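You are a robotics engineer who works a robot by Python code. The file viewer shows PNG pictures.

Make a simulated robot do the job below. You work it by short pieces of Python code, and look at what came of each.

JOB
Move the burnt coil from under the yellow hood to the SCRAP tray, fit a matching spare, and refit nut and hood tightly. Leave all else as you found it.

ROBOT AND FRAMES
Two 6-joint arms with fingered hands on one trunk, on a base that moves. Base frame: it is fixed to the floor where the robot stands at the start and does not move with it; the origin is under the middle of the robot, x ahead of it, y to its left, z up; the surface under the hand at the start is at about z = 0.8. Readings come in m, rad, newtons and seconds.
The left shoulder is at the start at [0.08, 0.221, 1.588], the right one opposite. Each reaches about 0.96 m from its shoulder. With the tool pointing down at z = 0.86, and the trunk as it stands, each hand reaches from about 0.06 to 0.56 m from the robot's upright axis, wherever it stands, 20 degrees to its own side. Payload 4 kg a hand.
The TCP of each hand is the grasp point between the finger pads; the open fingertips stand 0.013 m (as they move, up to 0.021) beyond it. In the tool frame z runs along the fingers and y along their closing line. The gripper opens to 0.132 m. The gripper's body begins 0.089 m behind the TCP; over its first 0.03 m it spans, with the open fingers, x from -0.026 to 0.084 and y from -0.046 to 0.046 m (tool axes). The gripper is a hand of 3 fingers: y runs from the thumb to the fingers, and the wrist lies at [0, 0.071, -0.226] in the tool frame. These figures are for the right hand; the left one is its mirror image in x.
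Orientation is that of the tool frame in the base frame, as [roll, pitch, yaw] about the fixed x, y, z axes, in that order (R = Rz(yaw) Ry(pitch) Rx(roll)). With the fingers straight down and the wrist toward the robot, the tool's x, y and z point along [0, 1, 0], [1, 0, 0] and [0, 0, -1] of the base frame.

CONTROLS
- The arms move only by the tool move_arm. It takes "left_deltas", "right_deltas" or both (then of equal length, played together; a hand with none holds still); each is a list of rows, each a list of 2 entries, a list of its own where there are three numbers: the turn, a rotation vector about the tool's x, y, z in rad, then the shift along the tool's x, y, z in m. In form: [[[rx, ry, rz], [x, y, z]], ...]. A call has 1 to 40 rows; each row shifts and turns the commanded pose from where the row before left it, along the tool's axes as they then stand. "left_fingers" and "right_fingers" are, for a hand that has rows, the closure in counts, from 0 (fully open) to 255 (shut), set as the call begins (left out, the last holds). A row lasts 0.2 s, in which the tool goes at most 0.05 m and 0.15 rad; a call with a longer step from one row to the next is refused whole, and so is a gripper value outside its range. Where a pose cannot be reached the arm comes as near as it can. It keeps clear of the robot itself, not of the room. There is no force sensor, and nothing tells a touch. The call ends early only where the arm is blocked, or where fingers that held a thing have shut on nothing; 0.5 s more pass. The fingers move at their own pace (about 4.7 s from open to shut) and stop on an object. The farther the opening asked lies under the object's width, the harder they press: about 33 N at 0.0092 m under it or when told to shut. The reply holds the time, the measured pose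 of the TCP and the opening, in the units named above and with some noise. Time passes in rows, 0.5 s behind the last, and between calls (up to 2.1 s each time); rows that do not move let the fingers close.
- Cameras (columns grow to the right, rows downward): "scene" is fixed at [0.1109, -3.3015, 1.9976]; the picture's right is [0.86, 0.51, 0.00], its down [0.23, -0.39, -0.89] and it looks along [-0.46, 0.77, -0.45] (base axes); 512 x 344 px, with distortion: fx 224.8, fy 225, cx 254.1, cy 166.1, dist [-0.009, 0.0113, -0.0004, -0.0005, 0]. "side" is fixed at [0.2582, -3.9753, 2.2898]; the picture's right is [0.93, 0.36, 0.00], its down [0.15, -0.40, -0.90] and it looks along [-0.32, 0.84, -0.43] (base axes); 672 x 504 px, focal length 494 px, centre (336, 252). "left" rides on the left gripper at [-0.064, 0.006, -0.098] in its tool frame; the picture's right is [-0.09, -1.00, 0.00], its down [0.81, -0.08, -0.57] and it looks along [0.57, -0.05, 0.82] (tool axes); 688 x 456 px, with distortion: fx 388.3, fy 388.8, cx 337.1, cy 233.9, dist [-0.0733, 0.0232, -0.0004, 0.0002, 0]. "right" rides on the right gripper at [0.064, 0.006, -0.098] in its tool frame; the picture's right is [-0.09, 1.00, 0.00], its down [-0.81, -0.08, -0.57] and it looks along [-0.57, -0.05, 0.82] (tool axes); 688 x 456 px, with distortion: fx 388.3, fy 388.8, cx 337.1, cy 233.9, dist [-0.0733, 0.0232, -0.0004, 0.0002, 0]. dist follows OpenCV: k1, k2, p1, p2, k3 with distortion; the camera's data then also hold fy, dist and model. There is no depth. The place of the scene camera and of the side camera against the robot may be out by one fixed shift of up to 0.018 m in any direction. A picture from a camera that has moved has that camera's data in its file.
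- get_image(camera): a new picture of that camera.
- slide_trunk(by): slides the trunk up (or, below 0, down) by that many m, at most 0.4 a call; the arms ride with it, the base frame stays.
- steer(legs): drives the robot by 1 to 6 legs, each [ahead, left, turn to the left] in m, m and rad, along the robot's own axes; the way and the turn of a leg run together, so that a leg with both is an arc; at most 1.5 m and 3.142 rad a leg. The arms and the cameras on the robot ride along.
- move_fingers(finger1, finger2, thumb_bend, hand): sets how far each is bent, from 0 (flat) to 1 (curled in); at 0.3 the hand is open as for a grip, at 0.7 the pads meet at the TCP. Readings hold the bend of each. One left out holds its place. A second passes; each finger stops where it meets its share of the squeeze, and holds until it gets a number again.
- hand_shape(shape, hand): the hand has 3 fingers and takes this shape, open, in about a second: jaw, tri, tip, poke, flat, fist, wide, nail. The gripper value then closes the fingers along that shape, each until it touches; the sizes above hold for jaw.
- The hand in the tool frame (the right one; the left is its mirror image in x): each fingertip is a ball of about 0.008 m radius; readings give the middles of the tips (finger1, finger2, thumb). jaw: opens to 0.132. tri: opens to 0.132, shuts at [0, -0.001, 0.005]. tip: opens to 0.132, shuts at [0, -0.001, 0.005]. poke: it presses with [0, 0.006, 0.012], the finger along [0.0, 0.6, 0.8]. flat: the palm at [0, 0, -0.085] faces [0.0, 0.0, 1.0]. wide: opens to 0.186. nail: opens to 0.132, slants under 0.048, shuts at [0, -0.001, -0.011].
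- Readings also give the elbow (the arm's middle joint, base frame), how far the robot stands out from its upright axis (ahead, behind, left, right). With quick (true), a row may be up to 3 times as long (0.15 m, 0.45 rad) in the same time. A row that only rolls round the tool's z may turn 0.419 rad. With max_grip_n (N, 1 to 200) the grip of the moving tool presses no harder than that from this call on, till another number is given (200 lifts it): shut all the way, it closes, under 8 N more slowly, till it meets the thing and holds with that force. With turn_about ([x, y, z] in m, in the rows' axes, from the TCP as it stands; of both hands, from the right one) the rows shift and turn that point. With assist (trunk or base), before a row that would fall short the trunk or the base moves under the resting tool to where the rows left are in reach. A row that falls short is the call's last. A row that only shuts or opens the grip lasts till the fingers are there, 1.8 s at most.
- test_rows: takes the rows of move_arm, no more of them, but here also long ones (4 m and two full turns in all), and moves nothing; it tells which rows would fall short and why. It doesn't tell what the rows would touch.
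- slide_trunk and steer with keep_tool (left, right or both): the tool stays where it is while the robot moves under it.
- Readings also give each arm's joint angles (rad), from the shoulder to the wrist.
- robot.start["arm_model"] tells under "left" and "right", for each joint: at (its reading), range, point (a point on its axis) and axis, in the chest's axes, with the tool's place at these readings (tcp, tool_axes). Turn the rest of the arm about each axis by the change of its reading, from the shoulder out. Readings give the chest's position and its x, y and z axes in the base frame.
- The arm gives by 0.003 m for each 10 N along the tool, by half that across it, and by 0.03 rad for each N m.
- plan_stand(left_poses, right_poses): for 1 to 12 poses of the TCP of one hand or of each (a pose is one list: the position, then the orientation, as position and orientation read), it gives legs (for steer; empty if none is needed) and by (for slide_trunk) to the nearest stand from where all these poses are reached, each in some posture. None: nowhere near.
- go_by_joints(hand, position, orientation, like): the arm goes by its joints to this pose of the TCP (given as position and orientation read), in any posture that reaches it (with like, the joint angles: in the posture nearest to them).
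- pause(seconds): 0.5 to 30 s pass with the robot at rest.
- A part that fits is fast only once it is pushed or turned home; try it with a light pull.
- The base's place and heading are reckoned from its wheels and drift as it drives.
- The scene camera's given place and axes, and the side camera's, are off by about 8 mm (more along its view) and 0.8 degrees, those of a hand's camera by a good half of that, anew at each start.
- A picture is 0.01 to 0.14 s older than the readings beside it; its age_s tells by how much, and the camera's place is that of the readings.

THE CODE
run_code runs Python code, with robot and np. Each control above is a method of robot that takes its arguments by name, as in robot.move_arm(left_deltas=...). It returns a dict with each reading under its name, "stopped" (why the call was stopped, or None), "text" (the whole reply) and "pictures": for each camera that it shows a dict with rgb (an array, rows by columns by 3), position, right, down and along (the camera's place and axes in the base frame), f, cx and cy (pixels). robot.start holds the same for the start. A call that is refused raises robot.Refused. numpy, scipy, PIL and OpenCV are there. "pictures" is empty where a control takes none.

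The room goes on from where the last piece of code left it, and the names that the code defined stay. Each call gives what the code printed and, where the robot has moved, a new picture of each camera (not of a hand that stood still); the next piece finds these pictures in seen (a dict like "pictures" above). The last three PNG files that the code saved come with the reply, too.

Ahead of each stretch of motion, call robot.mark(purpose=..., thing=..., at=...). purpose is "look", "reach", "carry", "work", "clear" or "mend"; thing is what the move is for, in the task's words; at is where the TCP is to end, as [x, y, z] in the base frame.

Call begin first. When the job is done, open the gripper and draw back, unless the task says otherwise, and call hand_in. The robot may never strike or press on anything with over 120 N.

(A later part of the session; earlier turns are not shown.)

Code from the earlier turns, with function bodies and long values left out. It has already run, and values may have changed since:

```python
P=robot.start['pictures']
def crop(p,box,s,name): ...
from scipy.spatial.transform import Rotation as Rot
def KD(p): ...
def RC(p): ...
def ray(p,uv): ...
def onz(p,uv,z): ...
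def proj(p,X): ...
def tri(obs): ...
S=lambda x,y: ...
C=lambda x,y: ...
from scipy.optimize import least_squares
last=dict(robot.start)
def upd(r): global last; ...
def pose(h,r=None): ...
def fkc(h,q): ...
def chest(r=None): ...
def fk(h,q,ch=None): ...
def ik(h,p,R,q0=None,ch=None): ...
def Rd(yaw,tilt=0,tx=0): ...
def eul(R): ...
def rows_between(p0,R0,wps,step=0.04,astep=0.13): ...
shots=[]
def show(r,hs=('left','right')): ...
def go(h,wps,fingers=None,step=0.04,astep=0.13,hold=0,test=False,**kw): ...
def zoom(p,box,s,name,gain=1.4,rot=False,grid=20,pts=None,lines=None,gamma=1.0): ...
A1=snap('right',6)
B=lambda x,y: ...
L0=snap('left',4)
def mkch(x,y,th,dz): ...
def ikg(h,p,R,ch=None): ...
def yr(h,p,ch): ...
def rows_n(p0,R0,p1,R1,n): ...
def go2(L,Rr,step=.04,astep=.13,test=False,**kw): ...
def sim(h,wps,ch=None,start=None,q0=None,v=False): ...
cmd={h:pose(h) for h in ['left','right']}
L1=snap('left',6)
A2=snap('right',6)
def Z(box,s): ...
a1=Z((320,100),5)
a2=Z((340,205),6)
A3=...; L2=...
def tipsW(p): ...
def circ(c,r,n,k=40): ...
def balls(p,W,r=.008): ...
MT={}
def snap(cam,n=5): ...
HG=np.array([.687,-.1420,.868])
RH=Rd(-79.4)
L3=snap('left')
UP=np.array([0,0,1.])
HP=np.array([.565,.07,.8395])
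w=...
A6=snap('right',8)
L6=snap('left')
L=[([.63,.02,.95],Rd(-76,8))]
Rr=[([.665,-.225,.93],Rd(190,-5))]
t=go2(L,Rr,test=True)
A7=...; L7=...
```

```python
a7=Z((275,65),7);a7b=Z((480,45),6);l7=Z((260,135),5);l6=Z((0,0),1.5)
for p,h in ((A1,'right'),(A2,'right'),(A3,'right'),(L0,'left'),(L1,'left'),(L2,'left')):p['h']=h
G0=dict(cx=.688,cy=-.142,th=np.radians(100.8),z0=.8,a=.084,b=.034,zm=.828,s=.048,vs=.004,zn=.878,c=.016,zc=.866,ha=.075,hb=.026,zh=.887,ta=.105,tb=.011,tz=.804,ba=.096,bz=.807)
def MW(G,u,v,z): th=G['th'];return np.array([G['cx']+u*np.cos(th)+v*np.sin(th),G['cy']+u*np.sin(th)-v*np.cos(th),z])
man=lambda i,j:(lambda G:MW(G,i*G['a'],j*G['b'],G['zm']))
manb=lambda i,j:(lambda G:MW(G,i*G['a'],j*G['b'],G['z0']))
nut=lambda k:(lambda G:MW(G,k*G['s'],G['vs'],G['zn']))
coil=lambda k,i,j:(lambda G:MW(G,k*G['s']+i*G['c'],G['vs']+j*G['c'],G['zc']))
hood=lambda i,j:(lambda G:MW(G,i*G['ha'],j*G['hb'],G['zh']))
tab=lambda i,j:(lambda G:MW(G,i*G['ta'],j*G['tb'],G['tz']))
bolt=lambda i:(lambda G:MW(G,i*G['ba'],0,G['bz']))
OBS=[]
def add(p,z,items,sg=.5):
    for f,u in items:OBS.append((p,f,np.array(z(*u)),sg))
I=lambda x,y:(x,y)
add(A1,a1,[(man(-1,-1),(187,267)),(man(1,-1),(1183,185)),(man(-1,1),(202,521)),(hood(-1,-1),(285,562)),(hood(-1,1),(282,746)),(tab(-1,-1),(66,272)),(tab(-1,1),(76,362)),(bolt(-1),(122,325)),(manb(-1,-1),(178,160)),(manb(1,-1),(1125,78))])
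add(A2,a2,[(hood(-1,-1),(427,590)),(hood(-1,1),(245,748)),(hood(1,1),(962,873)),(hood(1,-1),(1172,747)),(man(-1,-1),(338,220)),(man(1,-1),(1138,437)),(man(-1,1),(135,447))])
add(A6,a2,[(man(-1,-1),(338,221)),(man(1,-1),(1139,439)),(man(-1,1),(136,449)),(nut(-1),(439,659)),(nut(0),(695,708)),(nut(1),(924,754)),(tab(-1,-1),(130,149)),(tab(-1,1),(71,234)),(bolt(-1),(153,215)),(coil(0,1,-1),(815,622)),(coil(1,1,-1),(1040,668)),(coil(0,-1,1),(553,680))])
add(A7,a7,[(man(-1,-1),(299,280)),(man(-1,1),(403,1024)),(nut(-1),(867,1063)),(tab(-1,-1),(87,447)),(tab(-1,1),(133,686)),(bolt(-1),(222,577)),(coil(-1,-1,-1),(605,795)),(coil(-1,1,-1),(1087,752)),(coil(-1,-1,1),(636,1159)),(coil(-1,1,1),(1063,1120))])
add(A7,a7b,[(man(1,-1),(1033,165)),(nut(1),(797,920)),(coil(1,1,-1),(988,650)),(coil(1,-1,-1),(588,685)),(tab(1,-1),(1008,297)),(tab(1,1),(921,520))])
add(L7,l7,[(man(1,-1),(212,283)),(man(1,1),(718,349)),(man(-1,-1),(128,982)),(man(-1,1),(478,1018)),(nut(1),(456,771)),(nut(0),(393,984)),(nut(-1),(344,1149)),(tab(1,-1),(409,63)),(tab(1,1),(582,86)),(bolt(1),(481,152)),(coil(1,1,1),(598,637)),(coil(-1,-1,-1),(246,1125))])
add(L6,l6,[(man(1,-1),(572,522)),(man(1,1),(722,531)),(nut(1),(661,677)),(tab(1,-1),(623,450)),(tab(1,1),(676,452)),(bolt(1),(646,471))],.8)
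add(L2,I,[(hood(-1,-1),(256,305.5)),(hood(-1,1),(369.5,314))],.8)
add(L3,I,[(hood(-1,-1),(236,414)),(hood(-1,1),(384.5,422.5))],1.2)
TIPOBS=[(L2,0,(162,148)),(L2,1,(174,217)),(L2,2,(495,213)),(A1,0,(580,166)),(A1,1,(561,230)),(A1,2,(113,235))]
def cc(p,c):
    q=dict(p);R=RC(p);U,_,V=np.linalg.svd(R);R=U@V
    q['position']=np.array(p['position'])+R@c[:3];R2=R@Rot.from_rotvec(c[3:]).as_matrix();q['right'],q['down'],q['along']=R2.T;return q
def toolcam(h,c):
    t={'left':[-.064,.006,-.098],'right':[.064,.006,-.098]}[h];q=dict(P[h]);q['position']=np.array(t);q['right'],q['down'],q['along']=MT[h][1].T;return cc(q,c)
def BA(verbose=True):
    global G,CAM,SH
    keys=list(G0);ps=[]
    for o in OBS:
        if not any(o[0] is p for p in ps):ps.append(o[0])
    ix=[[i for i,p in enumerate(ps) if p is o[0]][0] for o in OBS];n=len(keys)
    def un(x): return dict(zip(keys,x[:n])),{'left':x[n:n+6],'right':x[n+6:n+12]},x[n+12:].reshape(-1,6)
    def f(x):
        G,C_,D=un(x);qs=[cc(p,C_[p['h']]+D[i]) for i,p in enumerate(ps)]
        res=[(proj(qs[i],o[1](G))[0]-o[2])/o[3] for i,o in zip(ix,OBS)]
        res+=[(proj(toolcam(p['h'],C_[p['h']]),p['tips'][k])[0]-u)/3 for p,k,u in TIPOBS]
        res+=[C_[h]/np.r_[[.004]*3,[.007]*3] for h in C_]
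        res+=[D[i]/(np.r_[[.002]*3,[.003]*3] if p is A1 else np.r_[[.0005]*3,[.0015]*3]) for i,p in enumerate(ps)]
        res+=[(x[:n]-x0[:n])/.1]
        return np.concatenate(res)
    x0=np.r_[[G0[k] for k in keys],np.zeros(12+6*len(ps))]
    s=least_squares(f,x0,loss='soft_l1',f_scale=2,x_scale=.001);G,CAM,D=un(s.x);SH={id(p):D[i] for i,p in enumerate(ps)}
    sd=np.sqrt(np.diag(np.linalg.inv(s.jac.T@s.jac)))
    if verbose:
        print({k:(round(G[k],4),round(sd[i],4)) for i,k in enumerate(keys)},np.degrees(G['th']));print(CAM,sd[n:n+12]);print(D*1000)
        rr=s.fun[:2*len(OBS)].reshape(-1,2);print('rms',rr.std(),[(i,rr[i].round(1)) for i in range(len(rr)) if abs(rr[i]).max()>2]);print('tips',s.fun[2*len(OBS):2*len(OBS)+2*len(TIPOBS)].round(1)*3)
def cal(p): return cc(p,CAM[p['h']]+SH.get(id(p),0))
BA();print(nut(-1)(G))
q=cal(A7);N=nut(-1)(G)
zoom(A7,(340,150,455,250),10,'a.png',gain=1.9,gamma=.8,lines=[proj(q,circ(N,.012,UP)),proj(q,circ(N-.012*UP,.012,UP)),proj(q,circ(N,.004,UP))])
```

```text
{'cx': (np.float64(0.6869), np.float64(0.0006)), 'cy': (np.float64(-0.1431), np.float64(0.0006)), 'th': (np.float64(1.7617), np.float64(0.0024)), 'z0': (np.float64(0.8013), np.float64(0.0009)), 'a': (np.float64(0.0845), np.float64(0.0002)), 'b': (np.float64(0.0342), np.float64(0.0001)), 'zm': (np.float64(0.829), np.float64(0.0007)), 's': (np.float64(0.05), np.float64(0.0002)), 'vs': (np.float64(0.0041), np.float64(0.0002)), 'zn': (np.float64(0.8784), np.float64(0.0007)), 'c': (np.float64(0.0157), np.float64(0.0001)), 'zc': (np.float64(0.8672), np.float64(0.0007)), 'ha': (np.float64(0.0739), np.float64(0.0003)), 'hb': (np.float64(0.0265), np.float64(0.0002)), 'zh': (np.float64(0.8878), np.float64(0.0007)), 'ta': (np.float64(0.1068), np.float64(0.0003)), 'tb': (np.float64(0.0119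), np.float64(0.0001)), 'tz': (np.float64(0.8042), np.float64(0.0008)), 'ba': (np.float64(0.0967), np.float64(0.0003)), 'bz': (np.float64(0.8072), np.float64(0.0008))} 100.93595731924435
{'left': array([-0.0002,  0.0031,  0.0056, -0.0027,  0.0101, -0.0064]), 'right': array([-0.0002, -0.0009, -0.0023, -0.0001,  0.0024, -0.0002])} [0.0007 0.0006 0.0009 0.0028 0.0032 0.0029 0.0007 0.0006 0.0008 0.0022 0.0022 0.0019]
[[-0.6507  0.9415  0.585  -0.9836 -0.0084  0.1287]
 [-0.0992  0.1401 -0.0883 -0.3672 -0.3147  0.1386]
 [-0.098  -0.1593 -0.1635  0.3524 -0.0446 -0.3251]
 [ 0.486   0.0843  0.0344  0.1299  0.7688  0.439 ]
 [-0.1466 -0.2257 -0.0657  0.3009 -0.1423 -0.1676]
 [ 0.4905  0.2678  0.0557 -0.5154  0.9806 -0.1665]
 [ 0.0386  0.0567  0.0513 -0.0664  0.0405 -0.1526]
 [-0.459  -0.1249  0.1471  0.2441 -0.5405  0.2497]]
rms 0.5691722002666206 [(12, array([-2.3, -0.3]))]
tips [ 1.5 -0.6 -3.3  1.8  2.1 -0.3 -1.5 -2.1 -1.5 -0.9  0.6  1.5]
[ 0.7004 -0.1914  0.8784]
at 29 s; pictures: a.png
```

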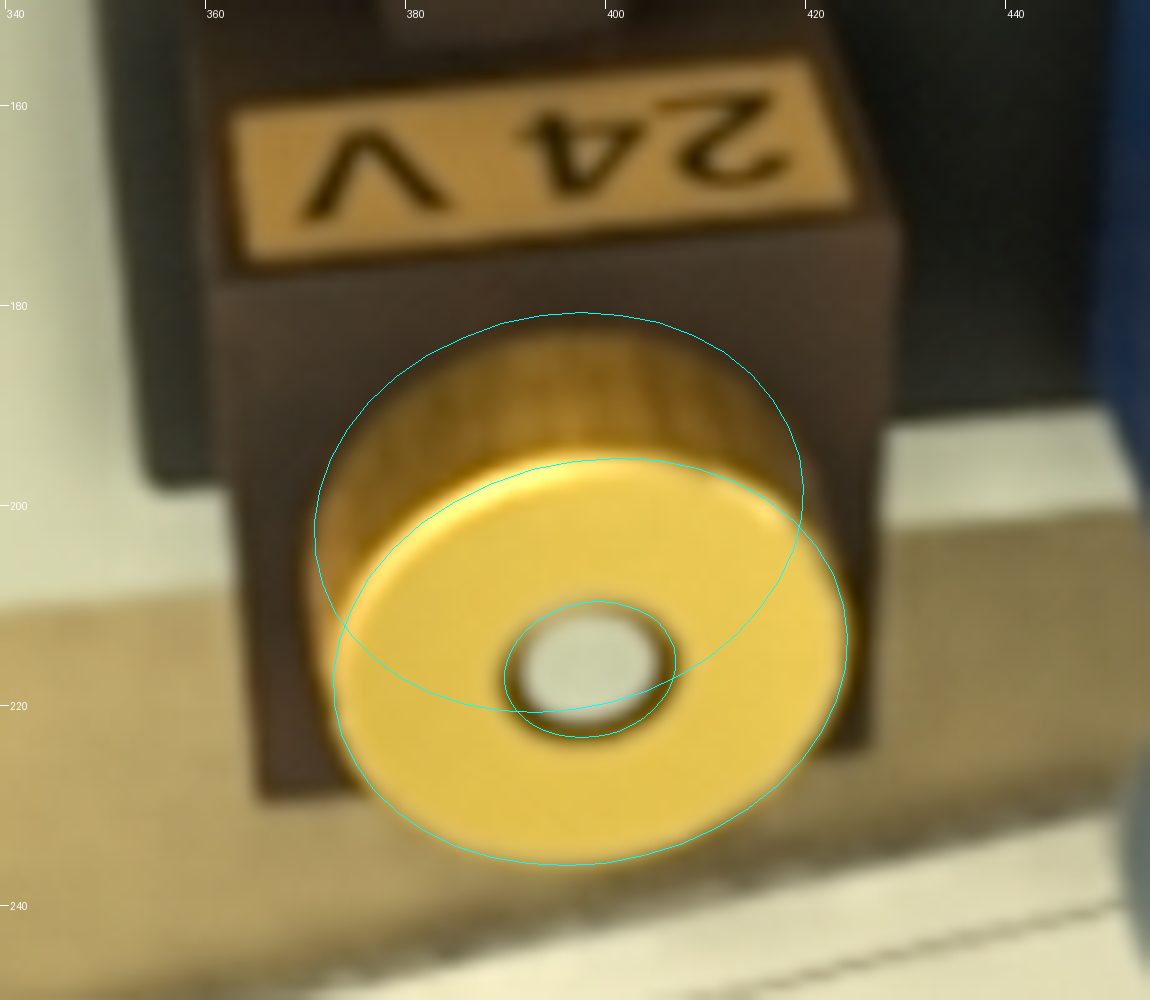

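```python
NUT=np.array([.7004,-.1914])
OFF=np.array([0,.0014,.0042])  # nut axis at fingertip level, in the tool frame
def npose(yaw,ztip,off=None,c=None):
    R=Rd(yaw,0,-2.0);c=NUT if c is None else c;return np.r_[c,ztip]-R@(OFF if off is None else off),R
for z in(.875,.895):
  for yaw in [130,135,140,145,150,265,270,275]:
    q,e=ikg('right',*npose(yaw,z));print(z,yaw,q.round(3),round(e,4))
w=[npose(150,.897),npose(146,.875)]+[npose(y,.875) for y in np.arange(153,273,7)]
t=go('right',w,test=True)
print(last['right_fingertips'])
```

```text
0.875 130 [-0.173  0.541  0.     0.897 -0.347 -2.007 -0.582] 0.0045
0.875 135 [-0.182  0.518  0.     0.945 -0.394 -2.005 -0.67 ] 0.0
0.875 140 [-0.19   0.506  0.     0.966 -0.436 -1.981 -0.753] 0.0
0.875 145 [-0.197  0.493  0.     0.987 -0.475 -1.953 -0.834] 0.0
0.875 150 [-0.204  0.478  0.     1.01  -0.51  -1.923 -0.914] 0.0
0.875 265 [-0.141  0.173  0.     1.455 -0.168 -0.985 -2.865] 0.0
0.875 270 [-0.129  0.17   0.     1.458 -0.096 -0.973 -2.984] 0.0
0.875 275 [-0.153  0.167  0.     1.457 -0.105 -0.963 -3.002] 0.0179
0.895 130 [-0.169  0.565  0.     0.883 -0.352 -2.007 -0.597] 0.0199
0.895 135 [-0.177  0.534  0.     0.947 -0.4   -2.007 -0.689] 0.0149
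0.895 140 [-0.187  0.506  0.     1.007 -0.446 -2.007 -0.779] 0.0086
0.895 145 [-0.197  0.482  0.     1.061 -0.488 -2.007 -0.867] 0.0012
0.895 150 [-0.204  0.467  0.     1.087 -0.523 -1.98  -0.949] 0.0
0.895 265 [-0.141  0.171  0.     1.515 -0.162 -1.043 -2.877] 0.0
0.895 270 [-0.129  0.169  0.     1.518 -0.093 -1.031 -2.99 ] 0.0
0.895 275 [-0.155  0.166  0.     1.517 -0.104 -1.021 -3.002] 0.0192
every row is in reach
right fingertips at the last pose, as now bent (base frame): [[0.659, -0.205, 0.875], [0.658, -0.181, 0.875], [0.749, -0.19, 0.873]]
[[0.0121, 0.0456, 0.0056], [-0.0118, 0.0448, 0.005], [-0.0004, -0.0459, 0.004]]
at 29 s; pictures: scene, side
```

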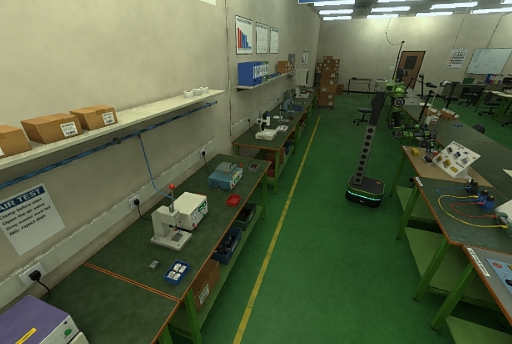

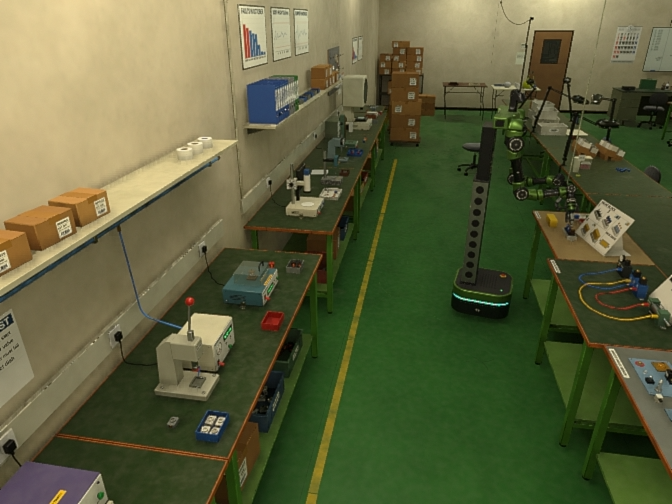

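```python
robot.mark(purpose='reach',thing='nut of the burnt coil',at=npose(140,.8755)[0].tolist())
r=go('right',[npose(149,.896)],fingers=189,astep=.1)
A8=snap('right');L8=snap('left')
def chk(p,name,box=(250,120,450,300),zn=.878):
    q=cal(p);N=np.r_[NUT,zn]
    zoom(p,box,6,name,gain=1.9,gamma=.8,lines=[proj(q,circ(N,.0125,UP)),proj(q,circ(N,.004,UP))]+balls(q,tipsW(p)))
chk(A8,'a.png');print(A8['tips'],cmd['right'][0])
```

```text
t 31.7 stopped None
right [0.7007, -0.1924, 0.898] [178.1  -0.1 148.8] w 0.034 bend [0.6, 0.6, 0.6] q [-0.206, 0.459, 0.0, 1.107, -0.518, -1.998, -0.932]
[[ 0.0122  0.0245  0.0047]
 [-0.0117  0.0245  0.0048]
 [-0.0002 -0.0258  0.004 ]] [ 0.6996 -0.1927  0.9001]
at 32 s; pictures: scene, right, side, a.png
```

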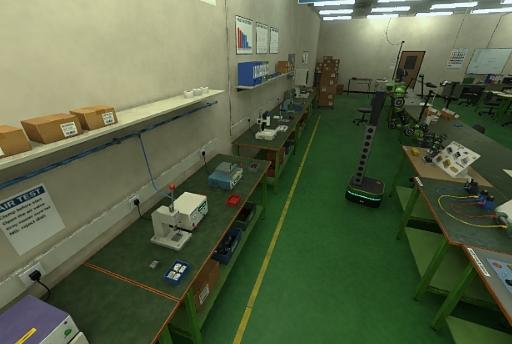

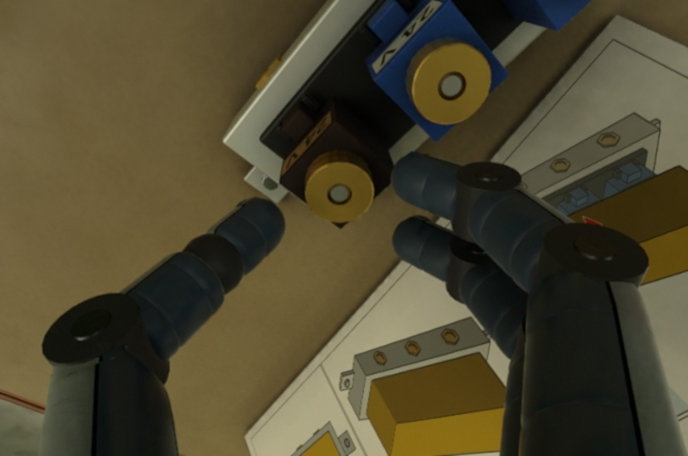

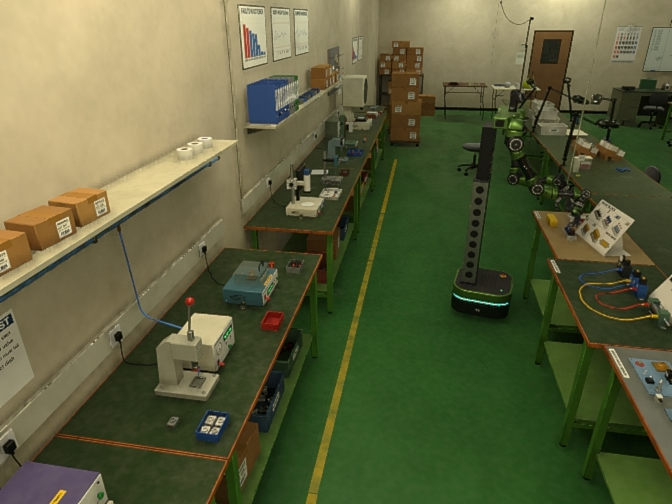

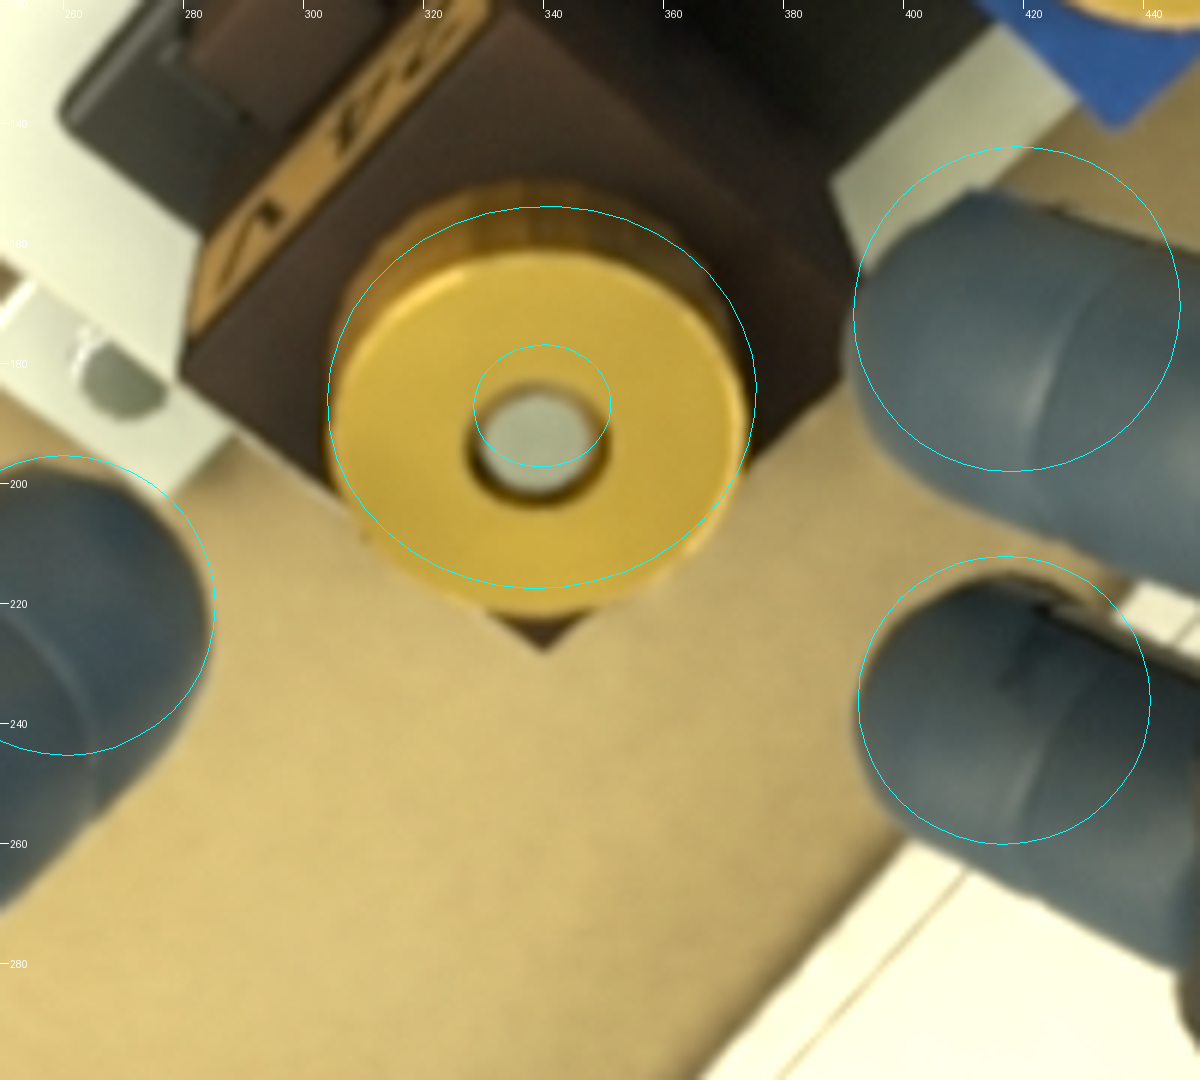

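```python
def tcp_from_cam(p):
    h=p['h'];t={'left':[-.064,.006,-.098],'right':[.064,.006,-.098]}[h];R=RC(p)@MT[h][1].T;return p['position']-R@np.array(t),R
for n in 'L3 L4 L5 L6 L7 L8 A4 A5 A6 A7 A8'.split():
    p=globals()[n];t,R=tcp_from_cam(p);st=p['state'];f_=fk(p['h'],st[p['h']+'_joint angles'],chest(st))
    print(n,'cam-cmd',((t-p['cmd'][0])*1000).round(1),'read-cmd',((p['tcp'][0]-p['cmd'][0])*1000).round(1),'fk-cmd',((f_[0]-p['cmd'][0])*1000).round(1),(Rot.from_matrix(R@p['cmd'][1].T).as_rotvec()*1000).round(1),st['chest position'])
zoom(A8,(210,0,530,240),4,'a.png',gain=1.9,gamma=.8)
q=cal(L8)
zoom(L8,(260,260,440,456),6,'b.png',gain=1.9,gamma=.8,lines=balls(q,tipsW(A8))+[proj(q,circ(nut(k)(G),.004,UP)) for k in(-1,0,1)])
```

```text
L3 cam-cmd [ 1.2  0.8 -1.1] read-cmd [ 0.4  0.1 -0.1] fk-cmd [-1.1  1.7  1.1] [3.3 6.8 0.4] [0.1239, -0.0312, 1.4875]
L4 cam-cmd [ 0.2 -0.8 -0.6] read-cmd [ 0.4 -1.4 -0.1] fk-cmd [-1.8 -0.1  2.5] [ 3.8  4.4 -1. ] [0.1232, -0.0312, 1.4876]
L5 cam-cmd [-0.7 -1.7  0. ] read-cmd [-0.1 -1.   0.6] fk-cmd [-1.7 -1.   1.4] [2.3 2.8 0.3] [0.1225, -0.0306, 1.4877]
L6 cam-cmd [-0.6 -1.8 -1.5] read-cmd [-0.1 -2.9 -1.3] fk-cmd [-2.4 -1.9  1. ] [ 2.4  3.3 -0.1] [0.1225, -0.0307, 1.4877]
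L7 cam-cmd [ 1.2 -0.1 -1.1] read-cmd [ 1.6  0.2 -0.6] fk-cmd [-2.2  1.4  0.4] [-0.1  5.2  0. ] [0.1228, -0.0297, 1.4875]
L8 cam-cmd [ 2.  -0.1 -1.8] read-cmd [2.4 0.  0. ] fk-cmd [-1.7  1.9  1. ] [-0.5  4.9 -0.6] [0.1232, -0.0297, 1.4875]
A4 cam-cmd [ 2.   0.  -0.8] read-cmd [ 1.8 -0.1 -1.1] fk-cmd [-1.5  1.3  0.9] [0.7 0.2 0.9] [0.1239, -0.0312, 1.4875]
A5 cam-cmd [ 1.8  0.  -0.7] read-cmd [ 1.5 -0.1 -1. ] fk-cmd [-2.3  1.5  0.3] [ 0.7 -0.2  0.9] [0.1232, -0.0312, 1.4876]
A6 cam-cmd [ 1.9  1.3 -0.4] read-cmd [ 0.7  1.3 -1.1] fk-cmd [-1.9  1.3  1.2] [ 1.2 -1.6 -0.8] [0.1225, -0.0306, 1.4877]
A7 cam-cmd [ 2.1  0.8 -1.5] read-cmd [ 2.8  1.7 -0.6] fk-cmd [-1.1  2.6  1.5] [-1.5 -5.   0.1] [0.1228, -0.0297, 1.4875]
A8 cam-cmd [ 1.2 -1.3 -1.2] read-cmd [ 1.1  0.3 -2.1] fk-cmd [-2.2  1.   1.1] [-1.4  1.5 -3.1] [0.1232, -0.0297, 1.4875]
at 32 s; pictures: a.png, b.png
```

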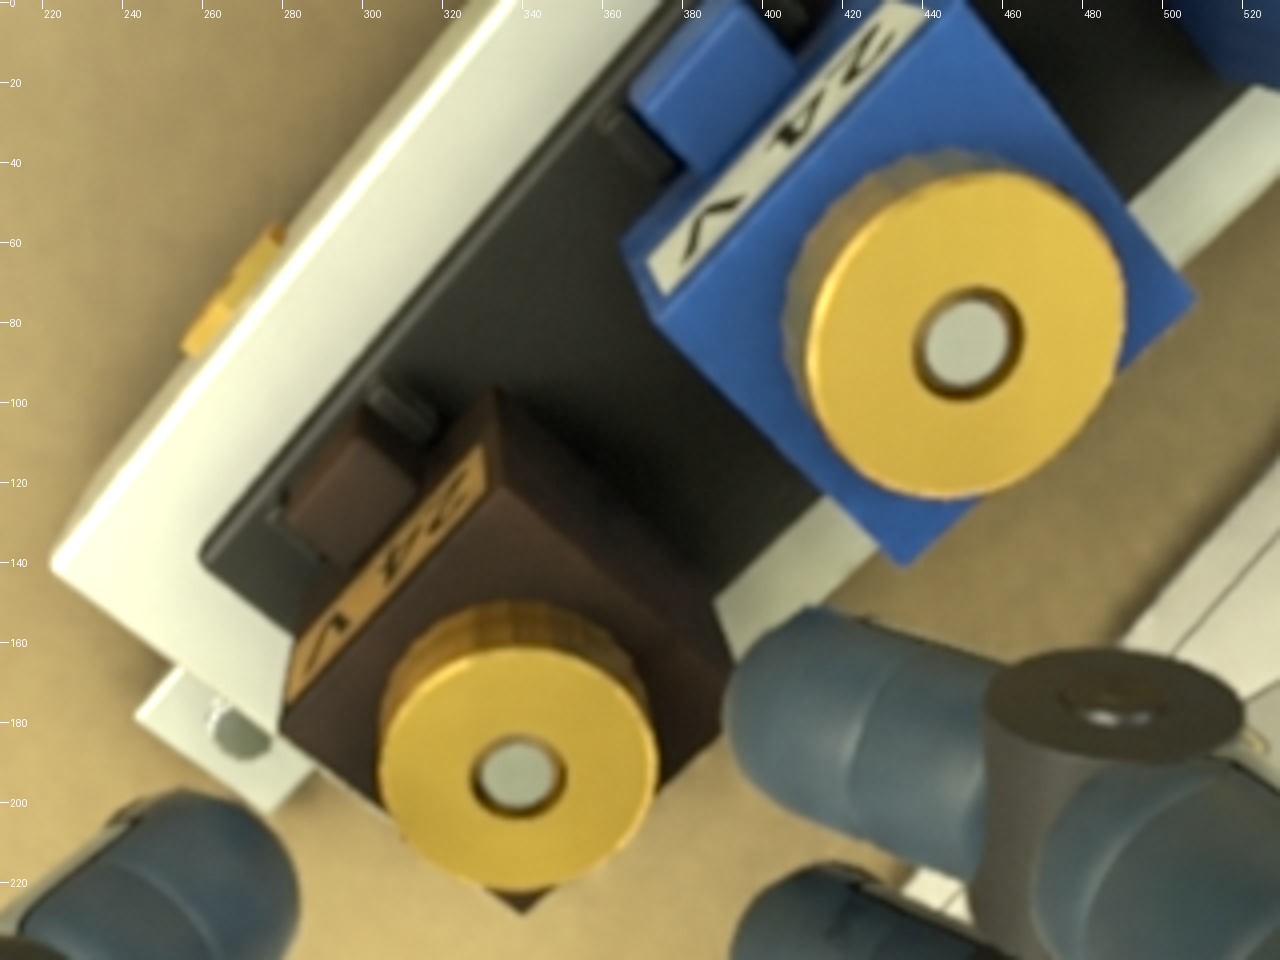

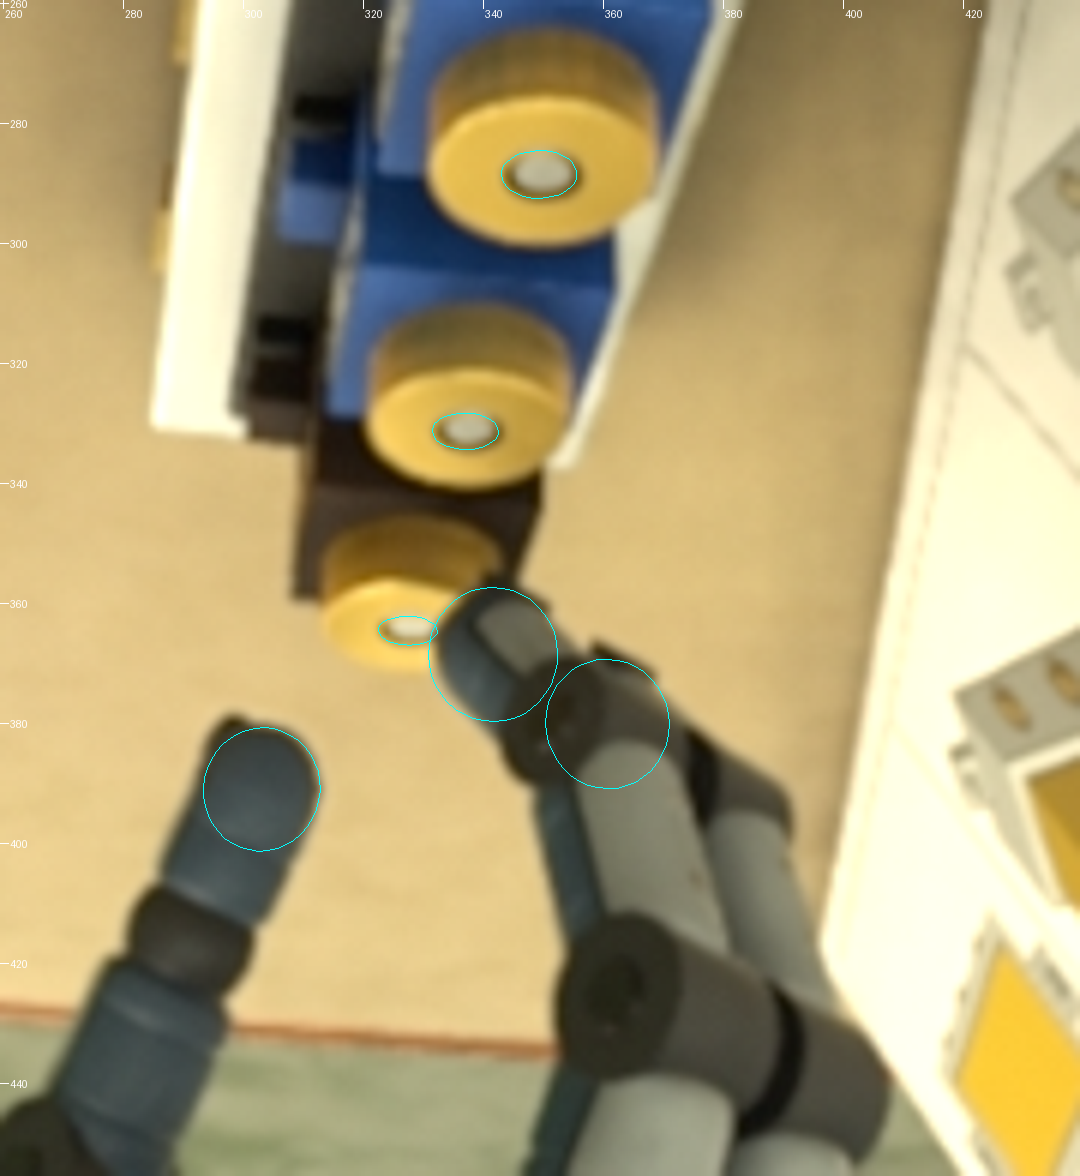

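```python
TM={'left':np.array([-.064,.006,-.098]),'right':np.array([.064,.006,-.098])}
def fuse(p):
    if p.get('fused') or p['h'] not in TM:return p
    t,R=tcp_from_cam(p);t=(t+p['tcp'][0])/2;R=Rot.from_matrix([R,p['tcp'][1]]).mean().as_matrix()
    p['tcp']=(t,R);p['position']=t+R@TM[p['h']];p['right'],p['down'],p['along']=(R@MT[p['h']][1]).T;p['fused']=True;return p
for h in TM:
    ps=[p for p in shots if p.get('h')==h];print(h,np.mean([p['tcp'][1].T@(p['position']-p['tcp'][0]) for p in ps],0))
    MT[h]=(TM[h],Rot.from_matrix([p['tcp'][1].T@RC(p) for p in ps]).mean().as_matrix())
for p in shots:
    if 'h' in p:fuse(p)
_snap=snap
def snap(cam,n=5): return fuse(_snap(cam,n))
a8=Z((210,0),4)
add(A8,a8,[(nut(-1),(519,776)),(nut(0),(967,343)),(man(-1,-1),(48,567)),(coil(-1,-1,-1),(279,730)),(coil(-1,-1,1),(522,915)),(coil(0,1,1),(1197,298)),(coil(0,-1,1),(904,568)),(coil(0,-1,-1),(654,320)),(tab(-1,-1),(134,716)),(tab(-1,1),(272,813)),(bolt(-1),(242,735))])
TIPOBS+=[(A8,0,(417,178)),(A8,1,(416,238)),(A8,2,(259,222))]
BA();N=nut(-1)(G);print(N)
def intool(p,X):
    # world point in the tool frame, by way of this picture's own fitted camera
    q=cal(p);k=toolcam(p['h'],CAM[p['h']]);return k['position']+RC(k)@RC(q).T@(X-q['position'])
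def tcpfit(p):
    q=cal(p);k=toolcam(p['h'],CAM[p['h']]);R=RC(q)@RC(k).T;return q['position']-R@k['position'],R
print(intool(A8,N),tcpfit(A8)[0],A8['tcp'][0],cmd['right'][0])
```

```text
left [-0.0642  0.0061 -0.0974]
right [ 0.0636  0.0056 -0.0982]
{'cx': (np.float64(0.6872), np.float64(0.0005)), 'cy': (np.float64(-0.1436), np.float64(0.0004)), 'th': (np.float64(1.7606), np.float64(0.0022)), 'z0': (np.float64(0.8016), np.float64(0.0009)), 'a': (np.float64(0.0846), np.float64(0.0002)), 'b': (np.float64(0.0343), np.float64(0.0001)), 'zm': (np.float64(0.8293), np.float64(0.0007)), 's': (np.float64(0.0501), np.float64(0.0002)), 'vs': (np.float64(0.0041), np.float64(0.0002)), 'zn': (np.float64(0.8788), np.float64(0.0006)), 'c': (np.float64(0.0158), np.float64(0.0001)), 'zc': (np.float64(0.8676), np.float64(0.0007)), 'ha': (np.float64(0.074), np.float64(0.0003)), 'hb': (np.float64(0.0266), np.float64(0.0002)), 'zh': (np.float64(0.8882), np.float64(0.0007)), 'ta': (np.float64(0.1069), np.float64(0.0003)), 'tb': (np.float64(0.0119), np.float64(0.0001)), 'tz': (np.float64(0.8044), np.float64(0.0007)), 'ba': (np.float64(0.0972), np.float64(0.0003)), 'bz': (np.float64(0.8079), np.float64(0.0007))} 100.87255529928598
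{'left': array([ 0.0001,  0.0034,  0.0054, -0.0025,  0.0093, -0.0062]), 'right': array([-0.0007, -0.0013, -0.0031, -0.0025,  0.0008,  0.0002])} [0.0007 0.0006 0.0009 0.0027 0.0031 0.0027 0.0005 0.0005 0.0007 0.0019 0.0017 0.0018]
[[-0.5492  1.1345  0.0673 -0.6115  0.2794  0.4903]
 [-0.0538  0.1659 -0.06   -0.3342 -0.237   0.1127]
 [-0.1582 -0.0308 -0.2094 -0.0772 -0.1606 -0.1293]
 [ 0.1601 -0.0131  0.1861  0.5434  0.4731  0.3751]
 [-0.232  -0.0443 -0.0204  0.0858 -0.3929 -0.0566]
 [ 0.5352  0.2001  0.0095 -0.3962  1.1529 -0.1485]
 [ 0.0448  0.1283  0.0017 -0.1985  0.0481 -0.1568]
 [-0.2242 -0.1911  0.2085  0.3599 -0.2749  0.139 ]
 [ 0.0538 -0.3938 -0.1819  0.1276 -0.2081 -0.1621]]
rms 0.6016915551855995 [(12, array([-2.5, -0.5])), (25, array([-0.3,  2.1]))]
tips [ 1.2 -0.9 -3.6  1.2  1.2 -0.9 -0.9 -1.5 -0.6 -0.9  3.9  1.8 -0.6 -1.8 -1.2  2.4  0.3  3. ]
[ 0.7007 -0.192   0.8788]
[0.0002 0.0003 0.0196] [ 0.7004 -0.1929  0.8984] [ 0.7007 -0.1932  0.8984] [ 0.6996 -0.1927  0.9001]
at 32 s; pictures: none, as the robot has not moved
```

```python
NUT=np.array([.7001,-.1917]);ZT=.878
r=go('right',[npose(140,ZT)],step=.006)
A9=snap('right',8)
r=go('right',[],fingers=255,hold=1,max_grip_n=25)
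A10=snap('right',8);L10=snap('left')
print(A10['tips'],A10['tcp'][0]-cmd['right'][0])
zoom(A9,(260,150,430,300),6,'a.png',gain=1.9,gamma=.8)
zoom(A10,(260,150,430,300),6,'b.png',gain=1.9,gamma=.8)
zoom(L10,(280,310,400,420),8,'c.png',gain=1.9,gamma=.8)
```

```text
t 33.2 stopped None
right [0.7005, -0.1941, 0.8816] [178.   -0.1 140. ] w 0.034 bend [0.6, 0.6, 0.6] q [-0.194, 0.489, 0.0, 1.009, -0.438, -2.002, -0.757]
t 34.9 stopped None
right [0.6991, -0.1938, 0.8819] [178.3  -0.1 139.9] w 0.0192 bend [0.67, 0.67, 0.63] q [-0.194, 0.49, 0.0, 1.002, -0.44, -2.004, -0.756]
[[ 0.0126  0.0135  0.0039]
 [-0.0121  0.0142  0.0054]
 [-0.0006 -0.0189  0.0028]] [ 0.0003 -0.001  -0.0008]
at 35 s; pictures: scene, right, side, a.png, b.png, c.png
```

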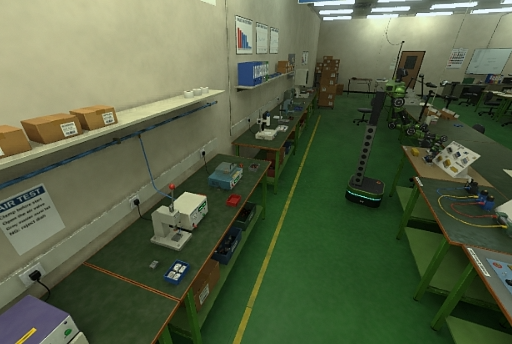

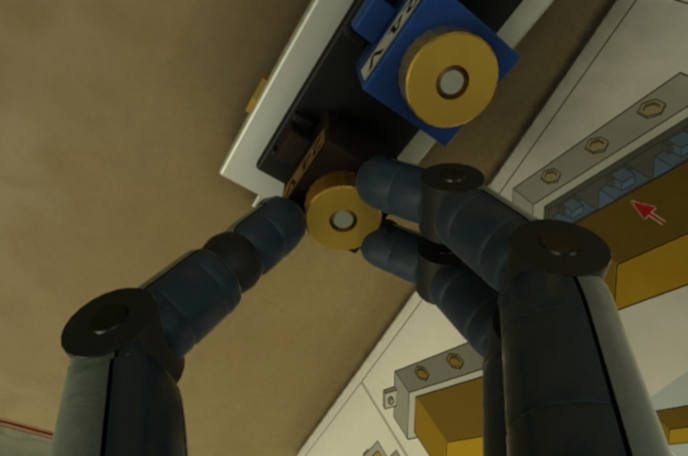

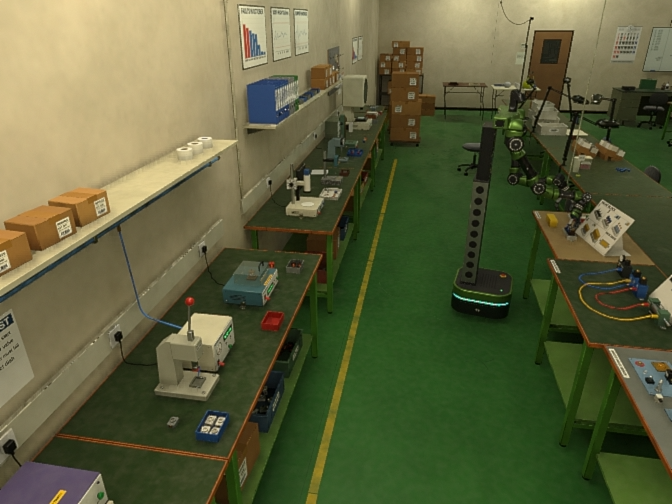

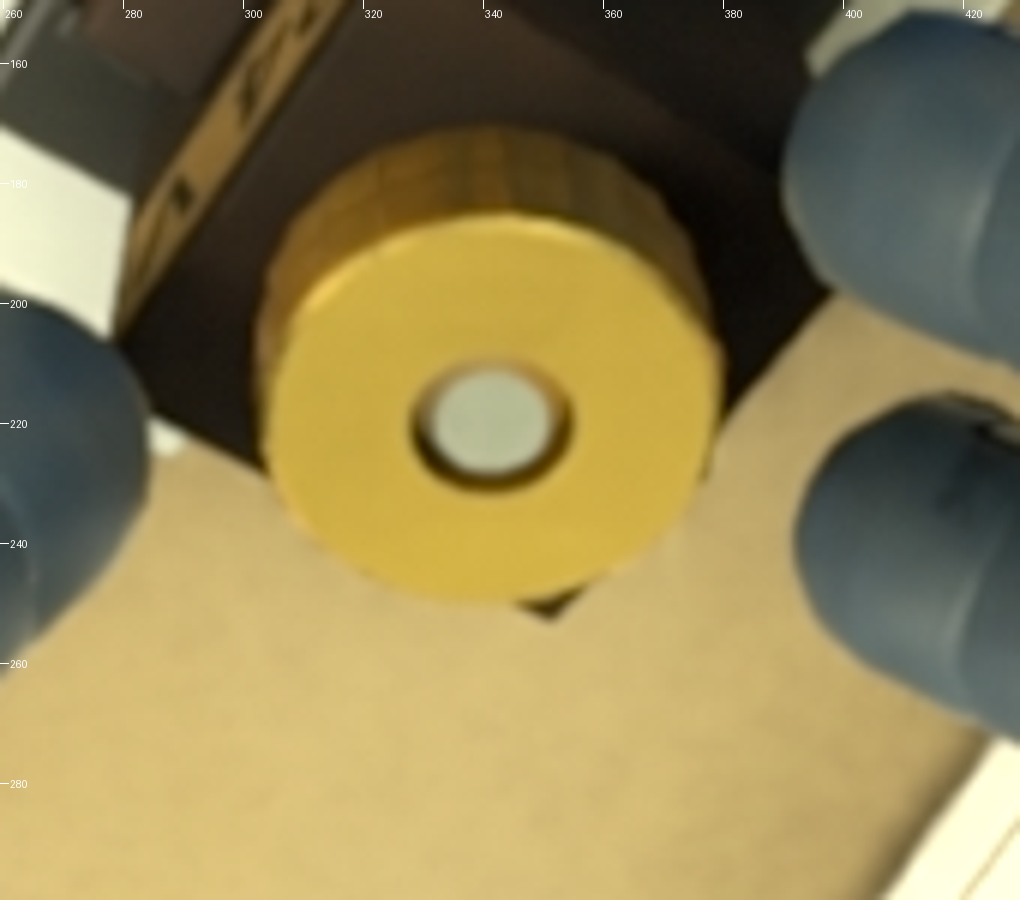

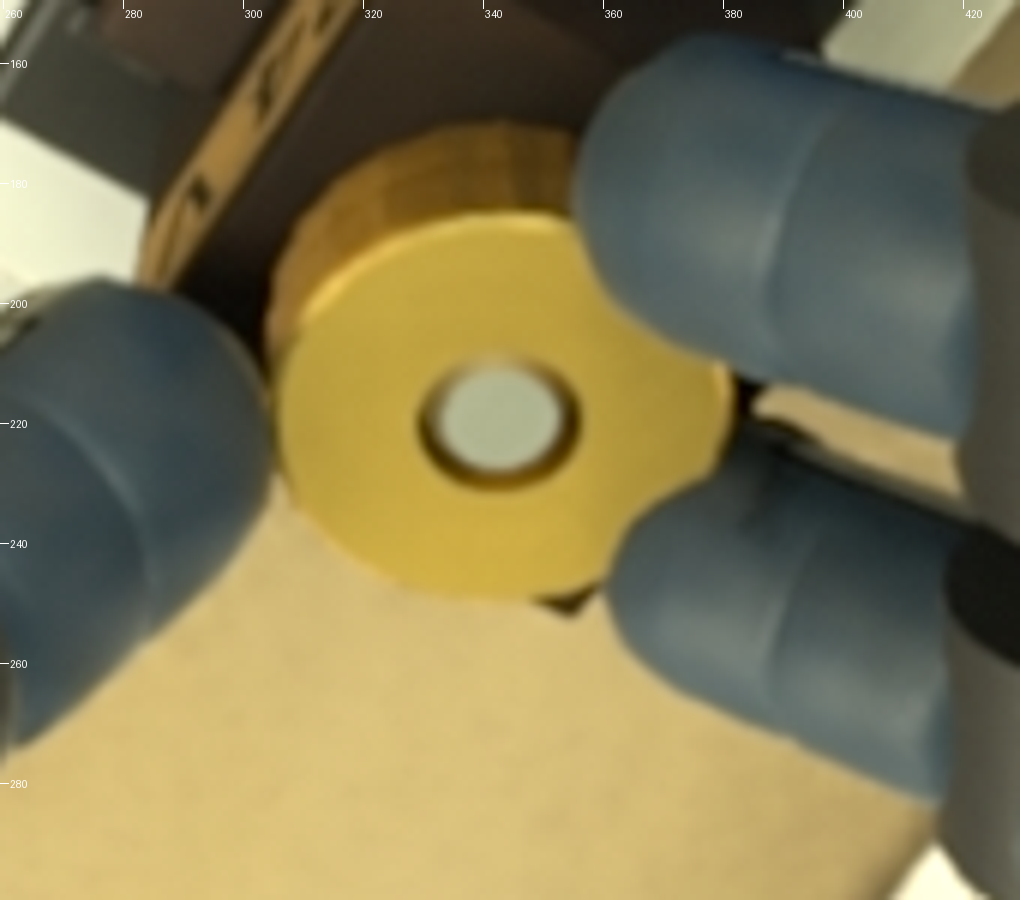

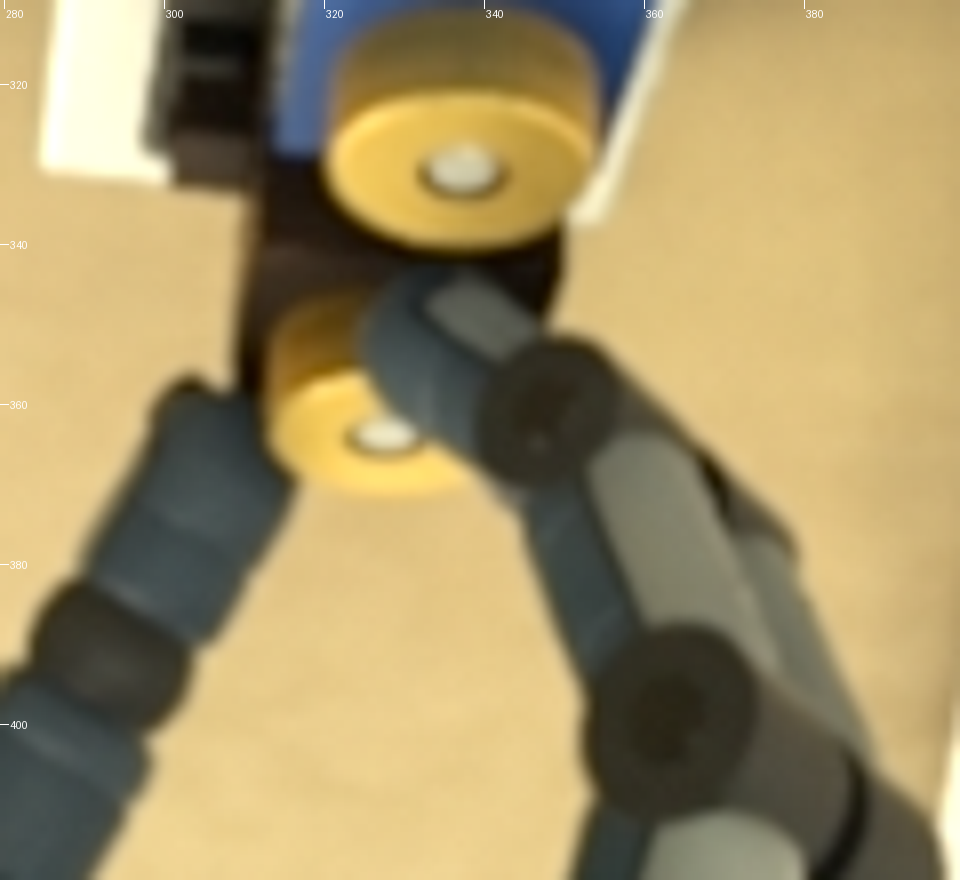

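```python
def arc(y0,y1,z0,z1,d=8.0):
    n=int(np.ceil(abs(y1-y0)/d));return [npose(y0+(y1-y0)*k/n,z0+(z1-z0)*k/n) for k in range(1,n+1)]
robot.mark(purpose='work',thing='unscrew the nut of the burnt coil',at=npose(268,ZT)[0].tolist())
r=go('right',arc(140,268,ZT,ZT),astep=.148)
A11=snap('right',8);L11=snap('left')
print(A11['tips'],A11['tcp'][0]-cmd['right'][0])
zoom(A11,(260,150,430,300),6,'b.png',gain=1.9,gamma=.8)
zoom(L11,(280,310,400,420),8,'c.png',gain=1.9,gamma=.8)
```

```text
t 38.7 stopped None
right [0.7012, -0.1917, 0.8819] [177.7   0.2 -92. ] w 0.0172 bend [0.68, 0.67, 0.64] q [-0.134, 0.162, 0.0, 1.48, -0.124, -0.988, -2.936]
[[ 0.0119  0.0124  0.0046]
 [-0.0121  0.0142  0.0054]
 [ 0.0002 -0.0146  0.002 ]] [ 0.0013 -0.0002  0.    ]
at 39 s; pictures: scene, right, side, b.png, c.png
```

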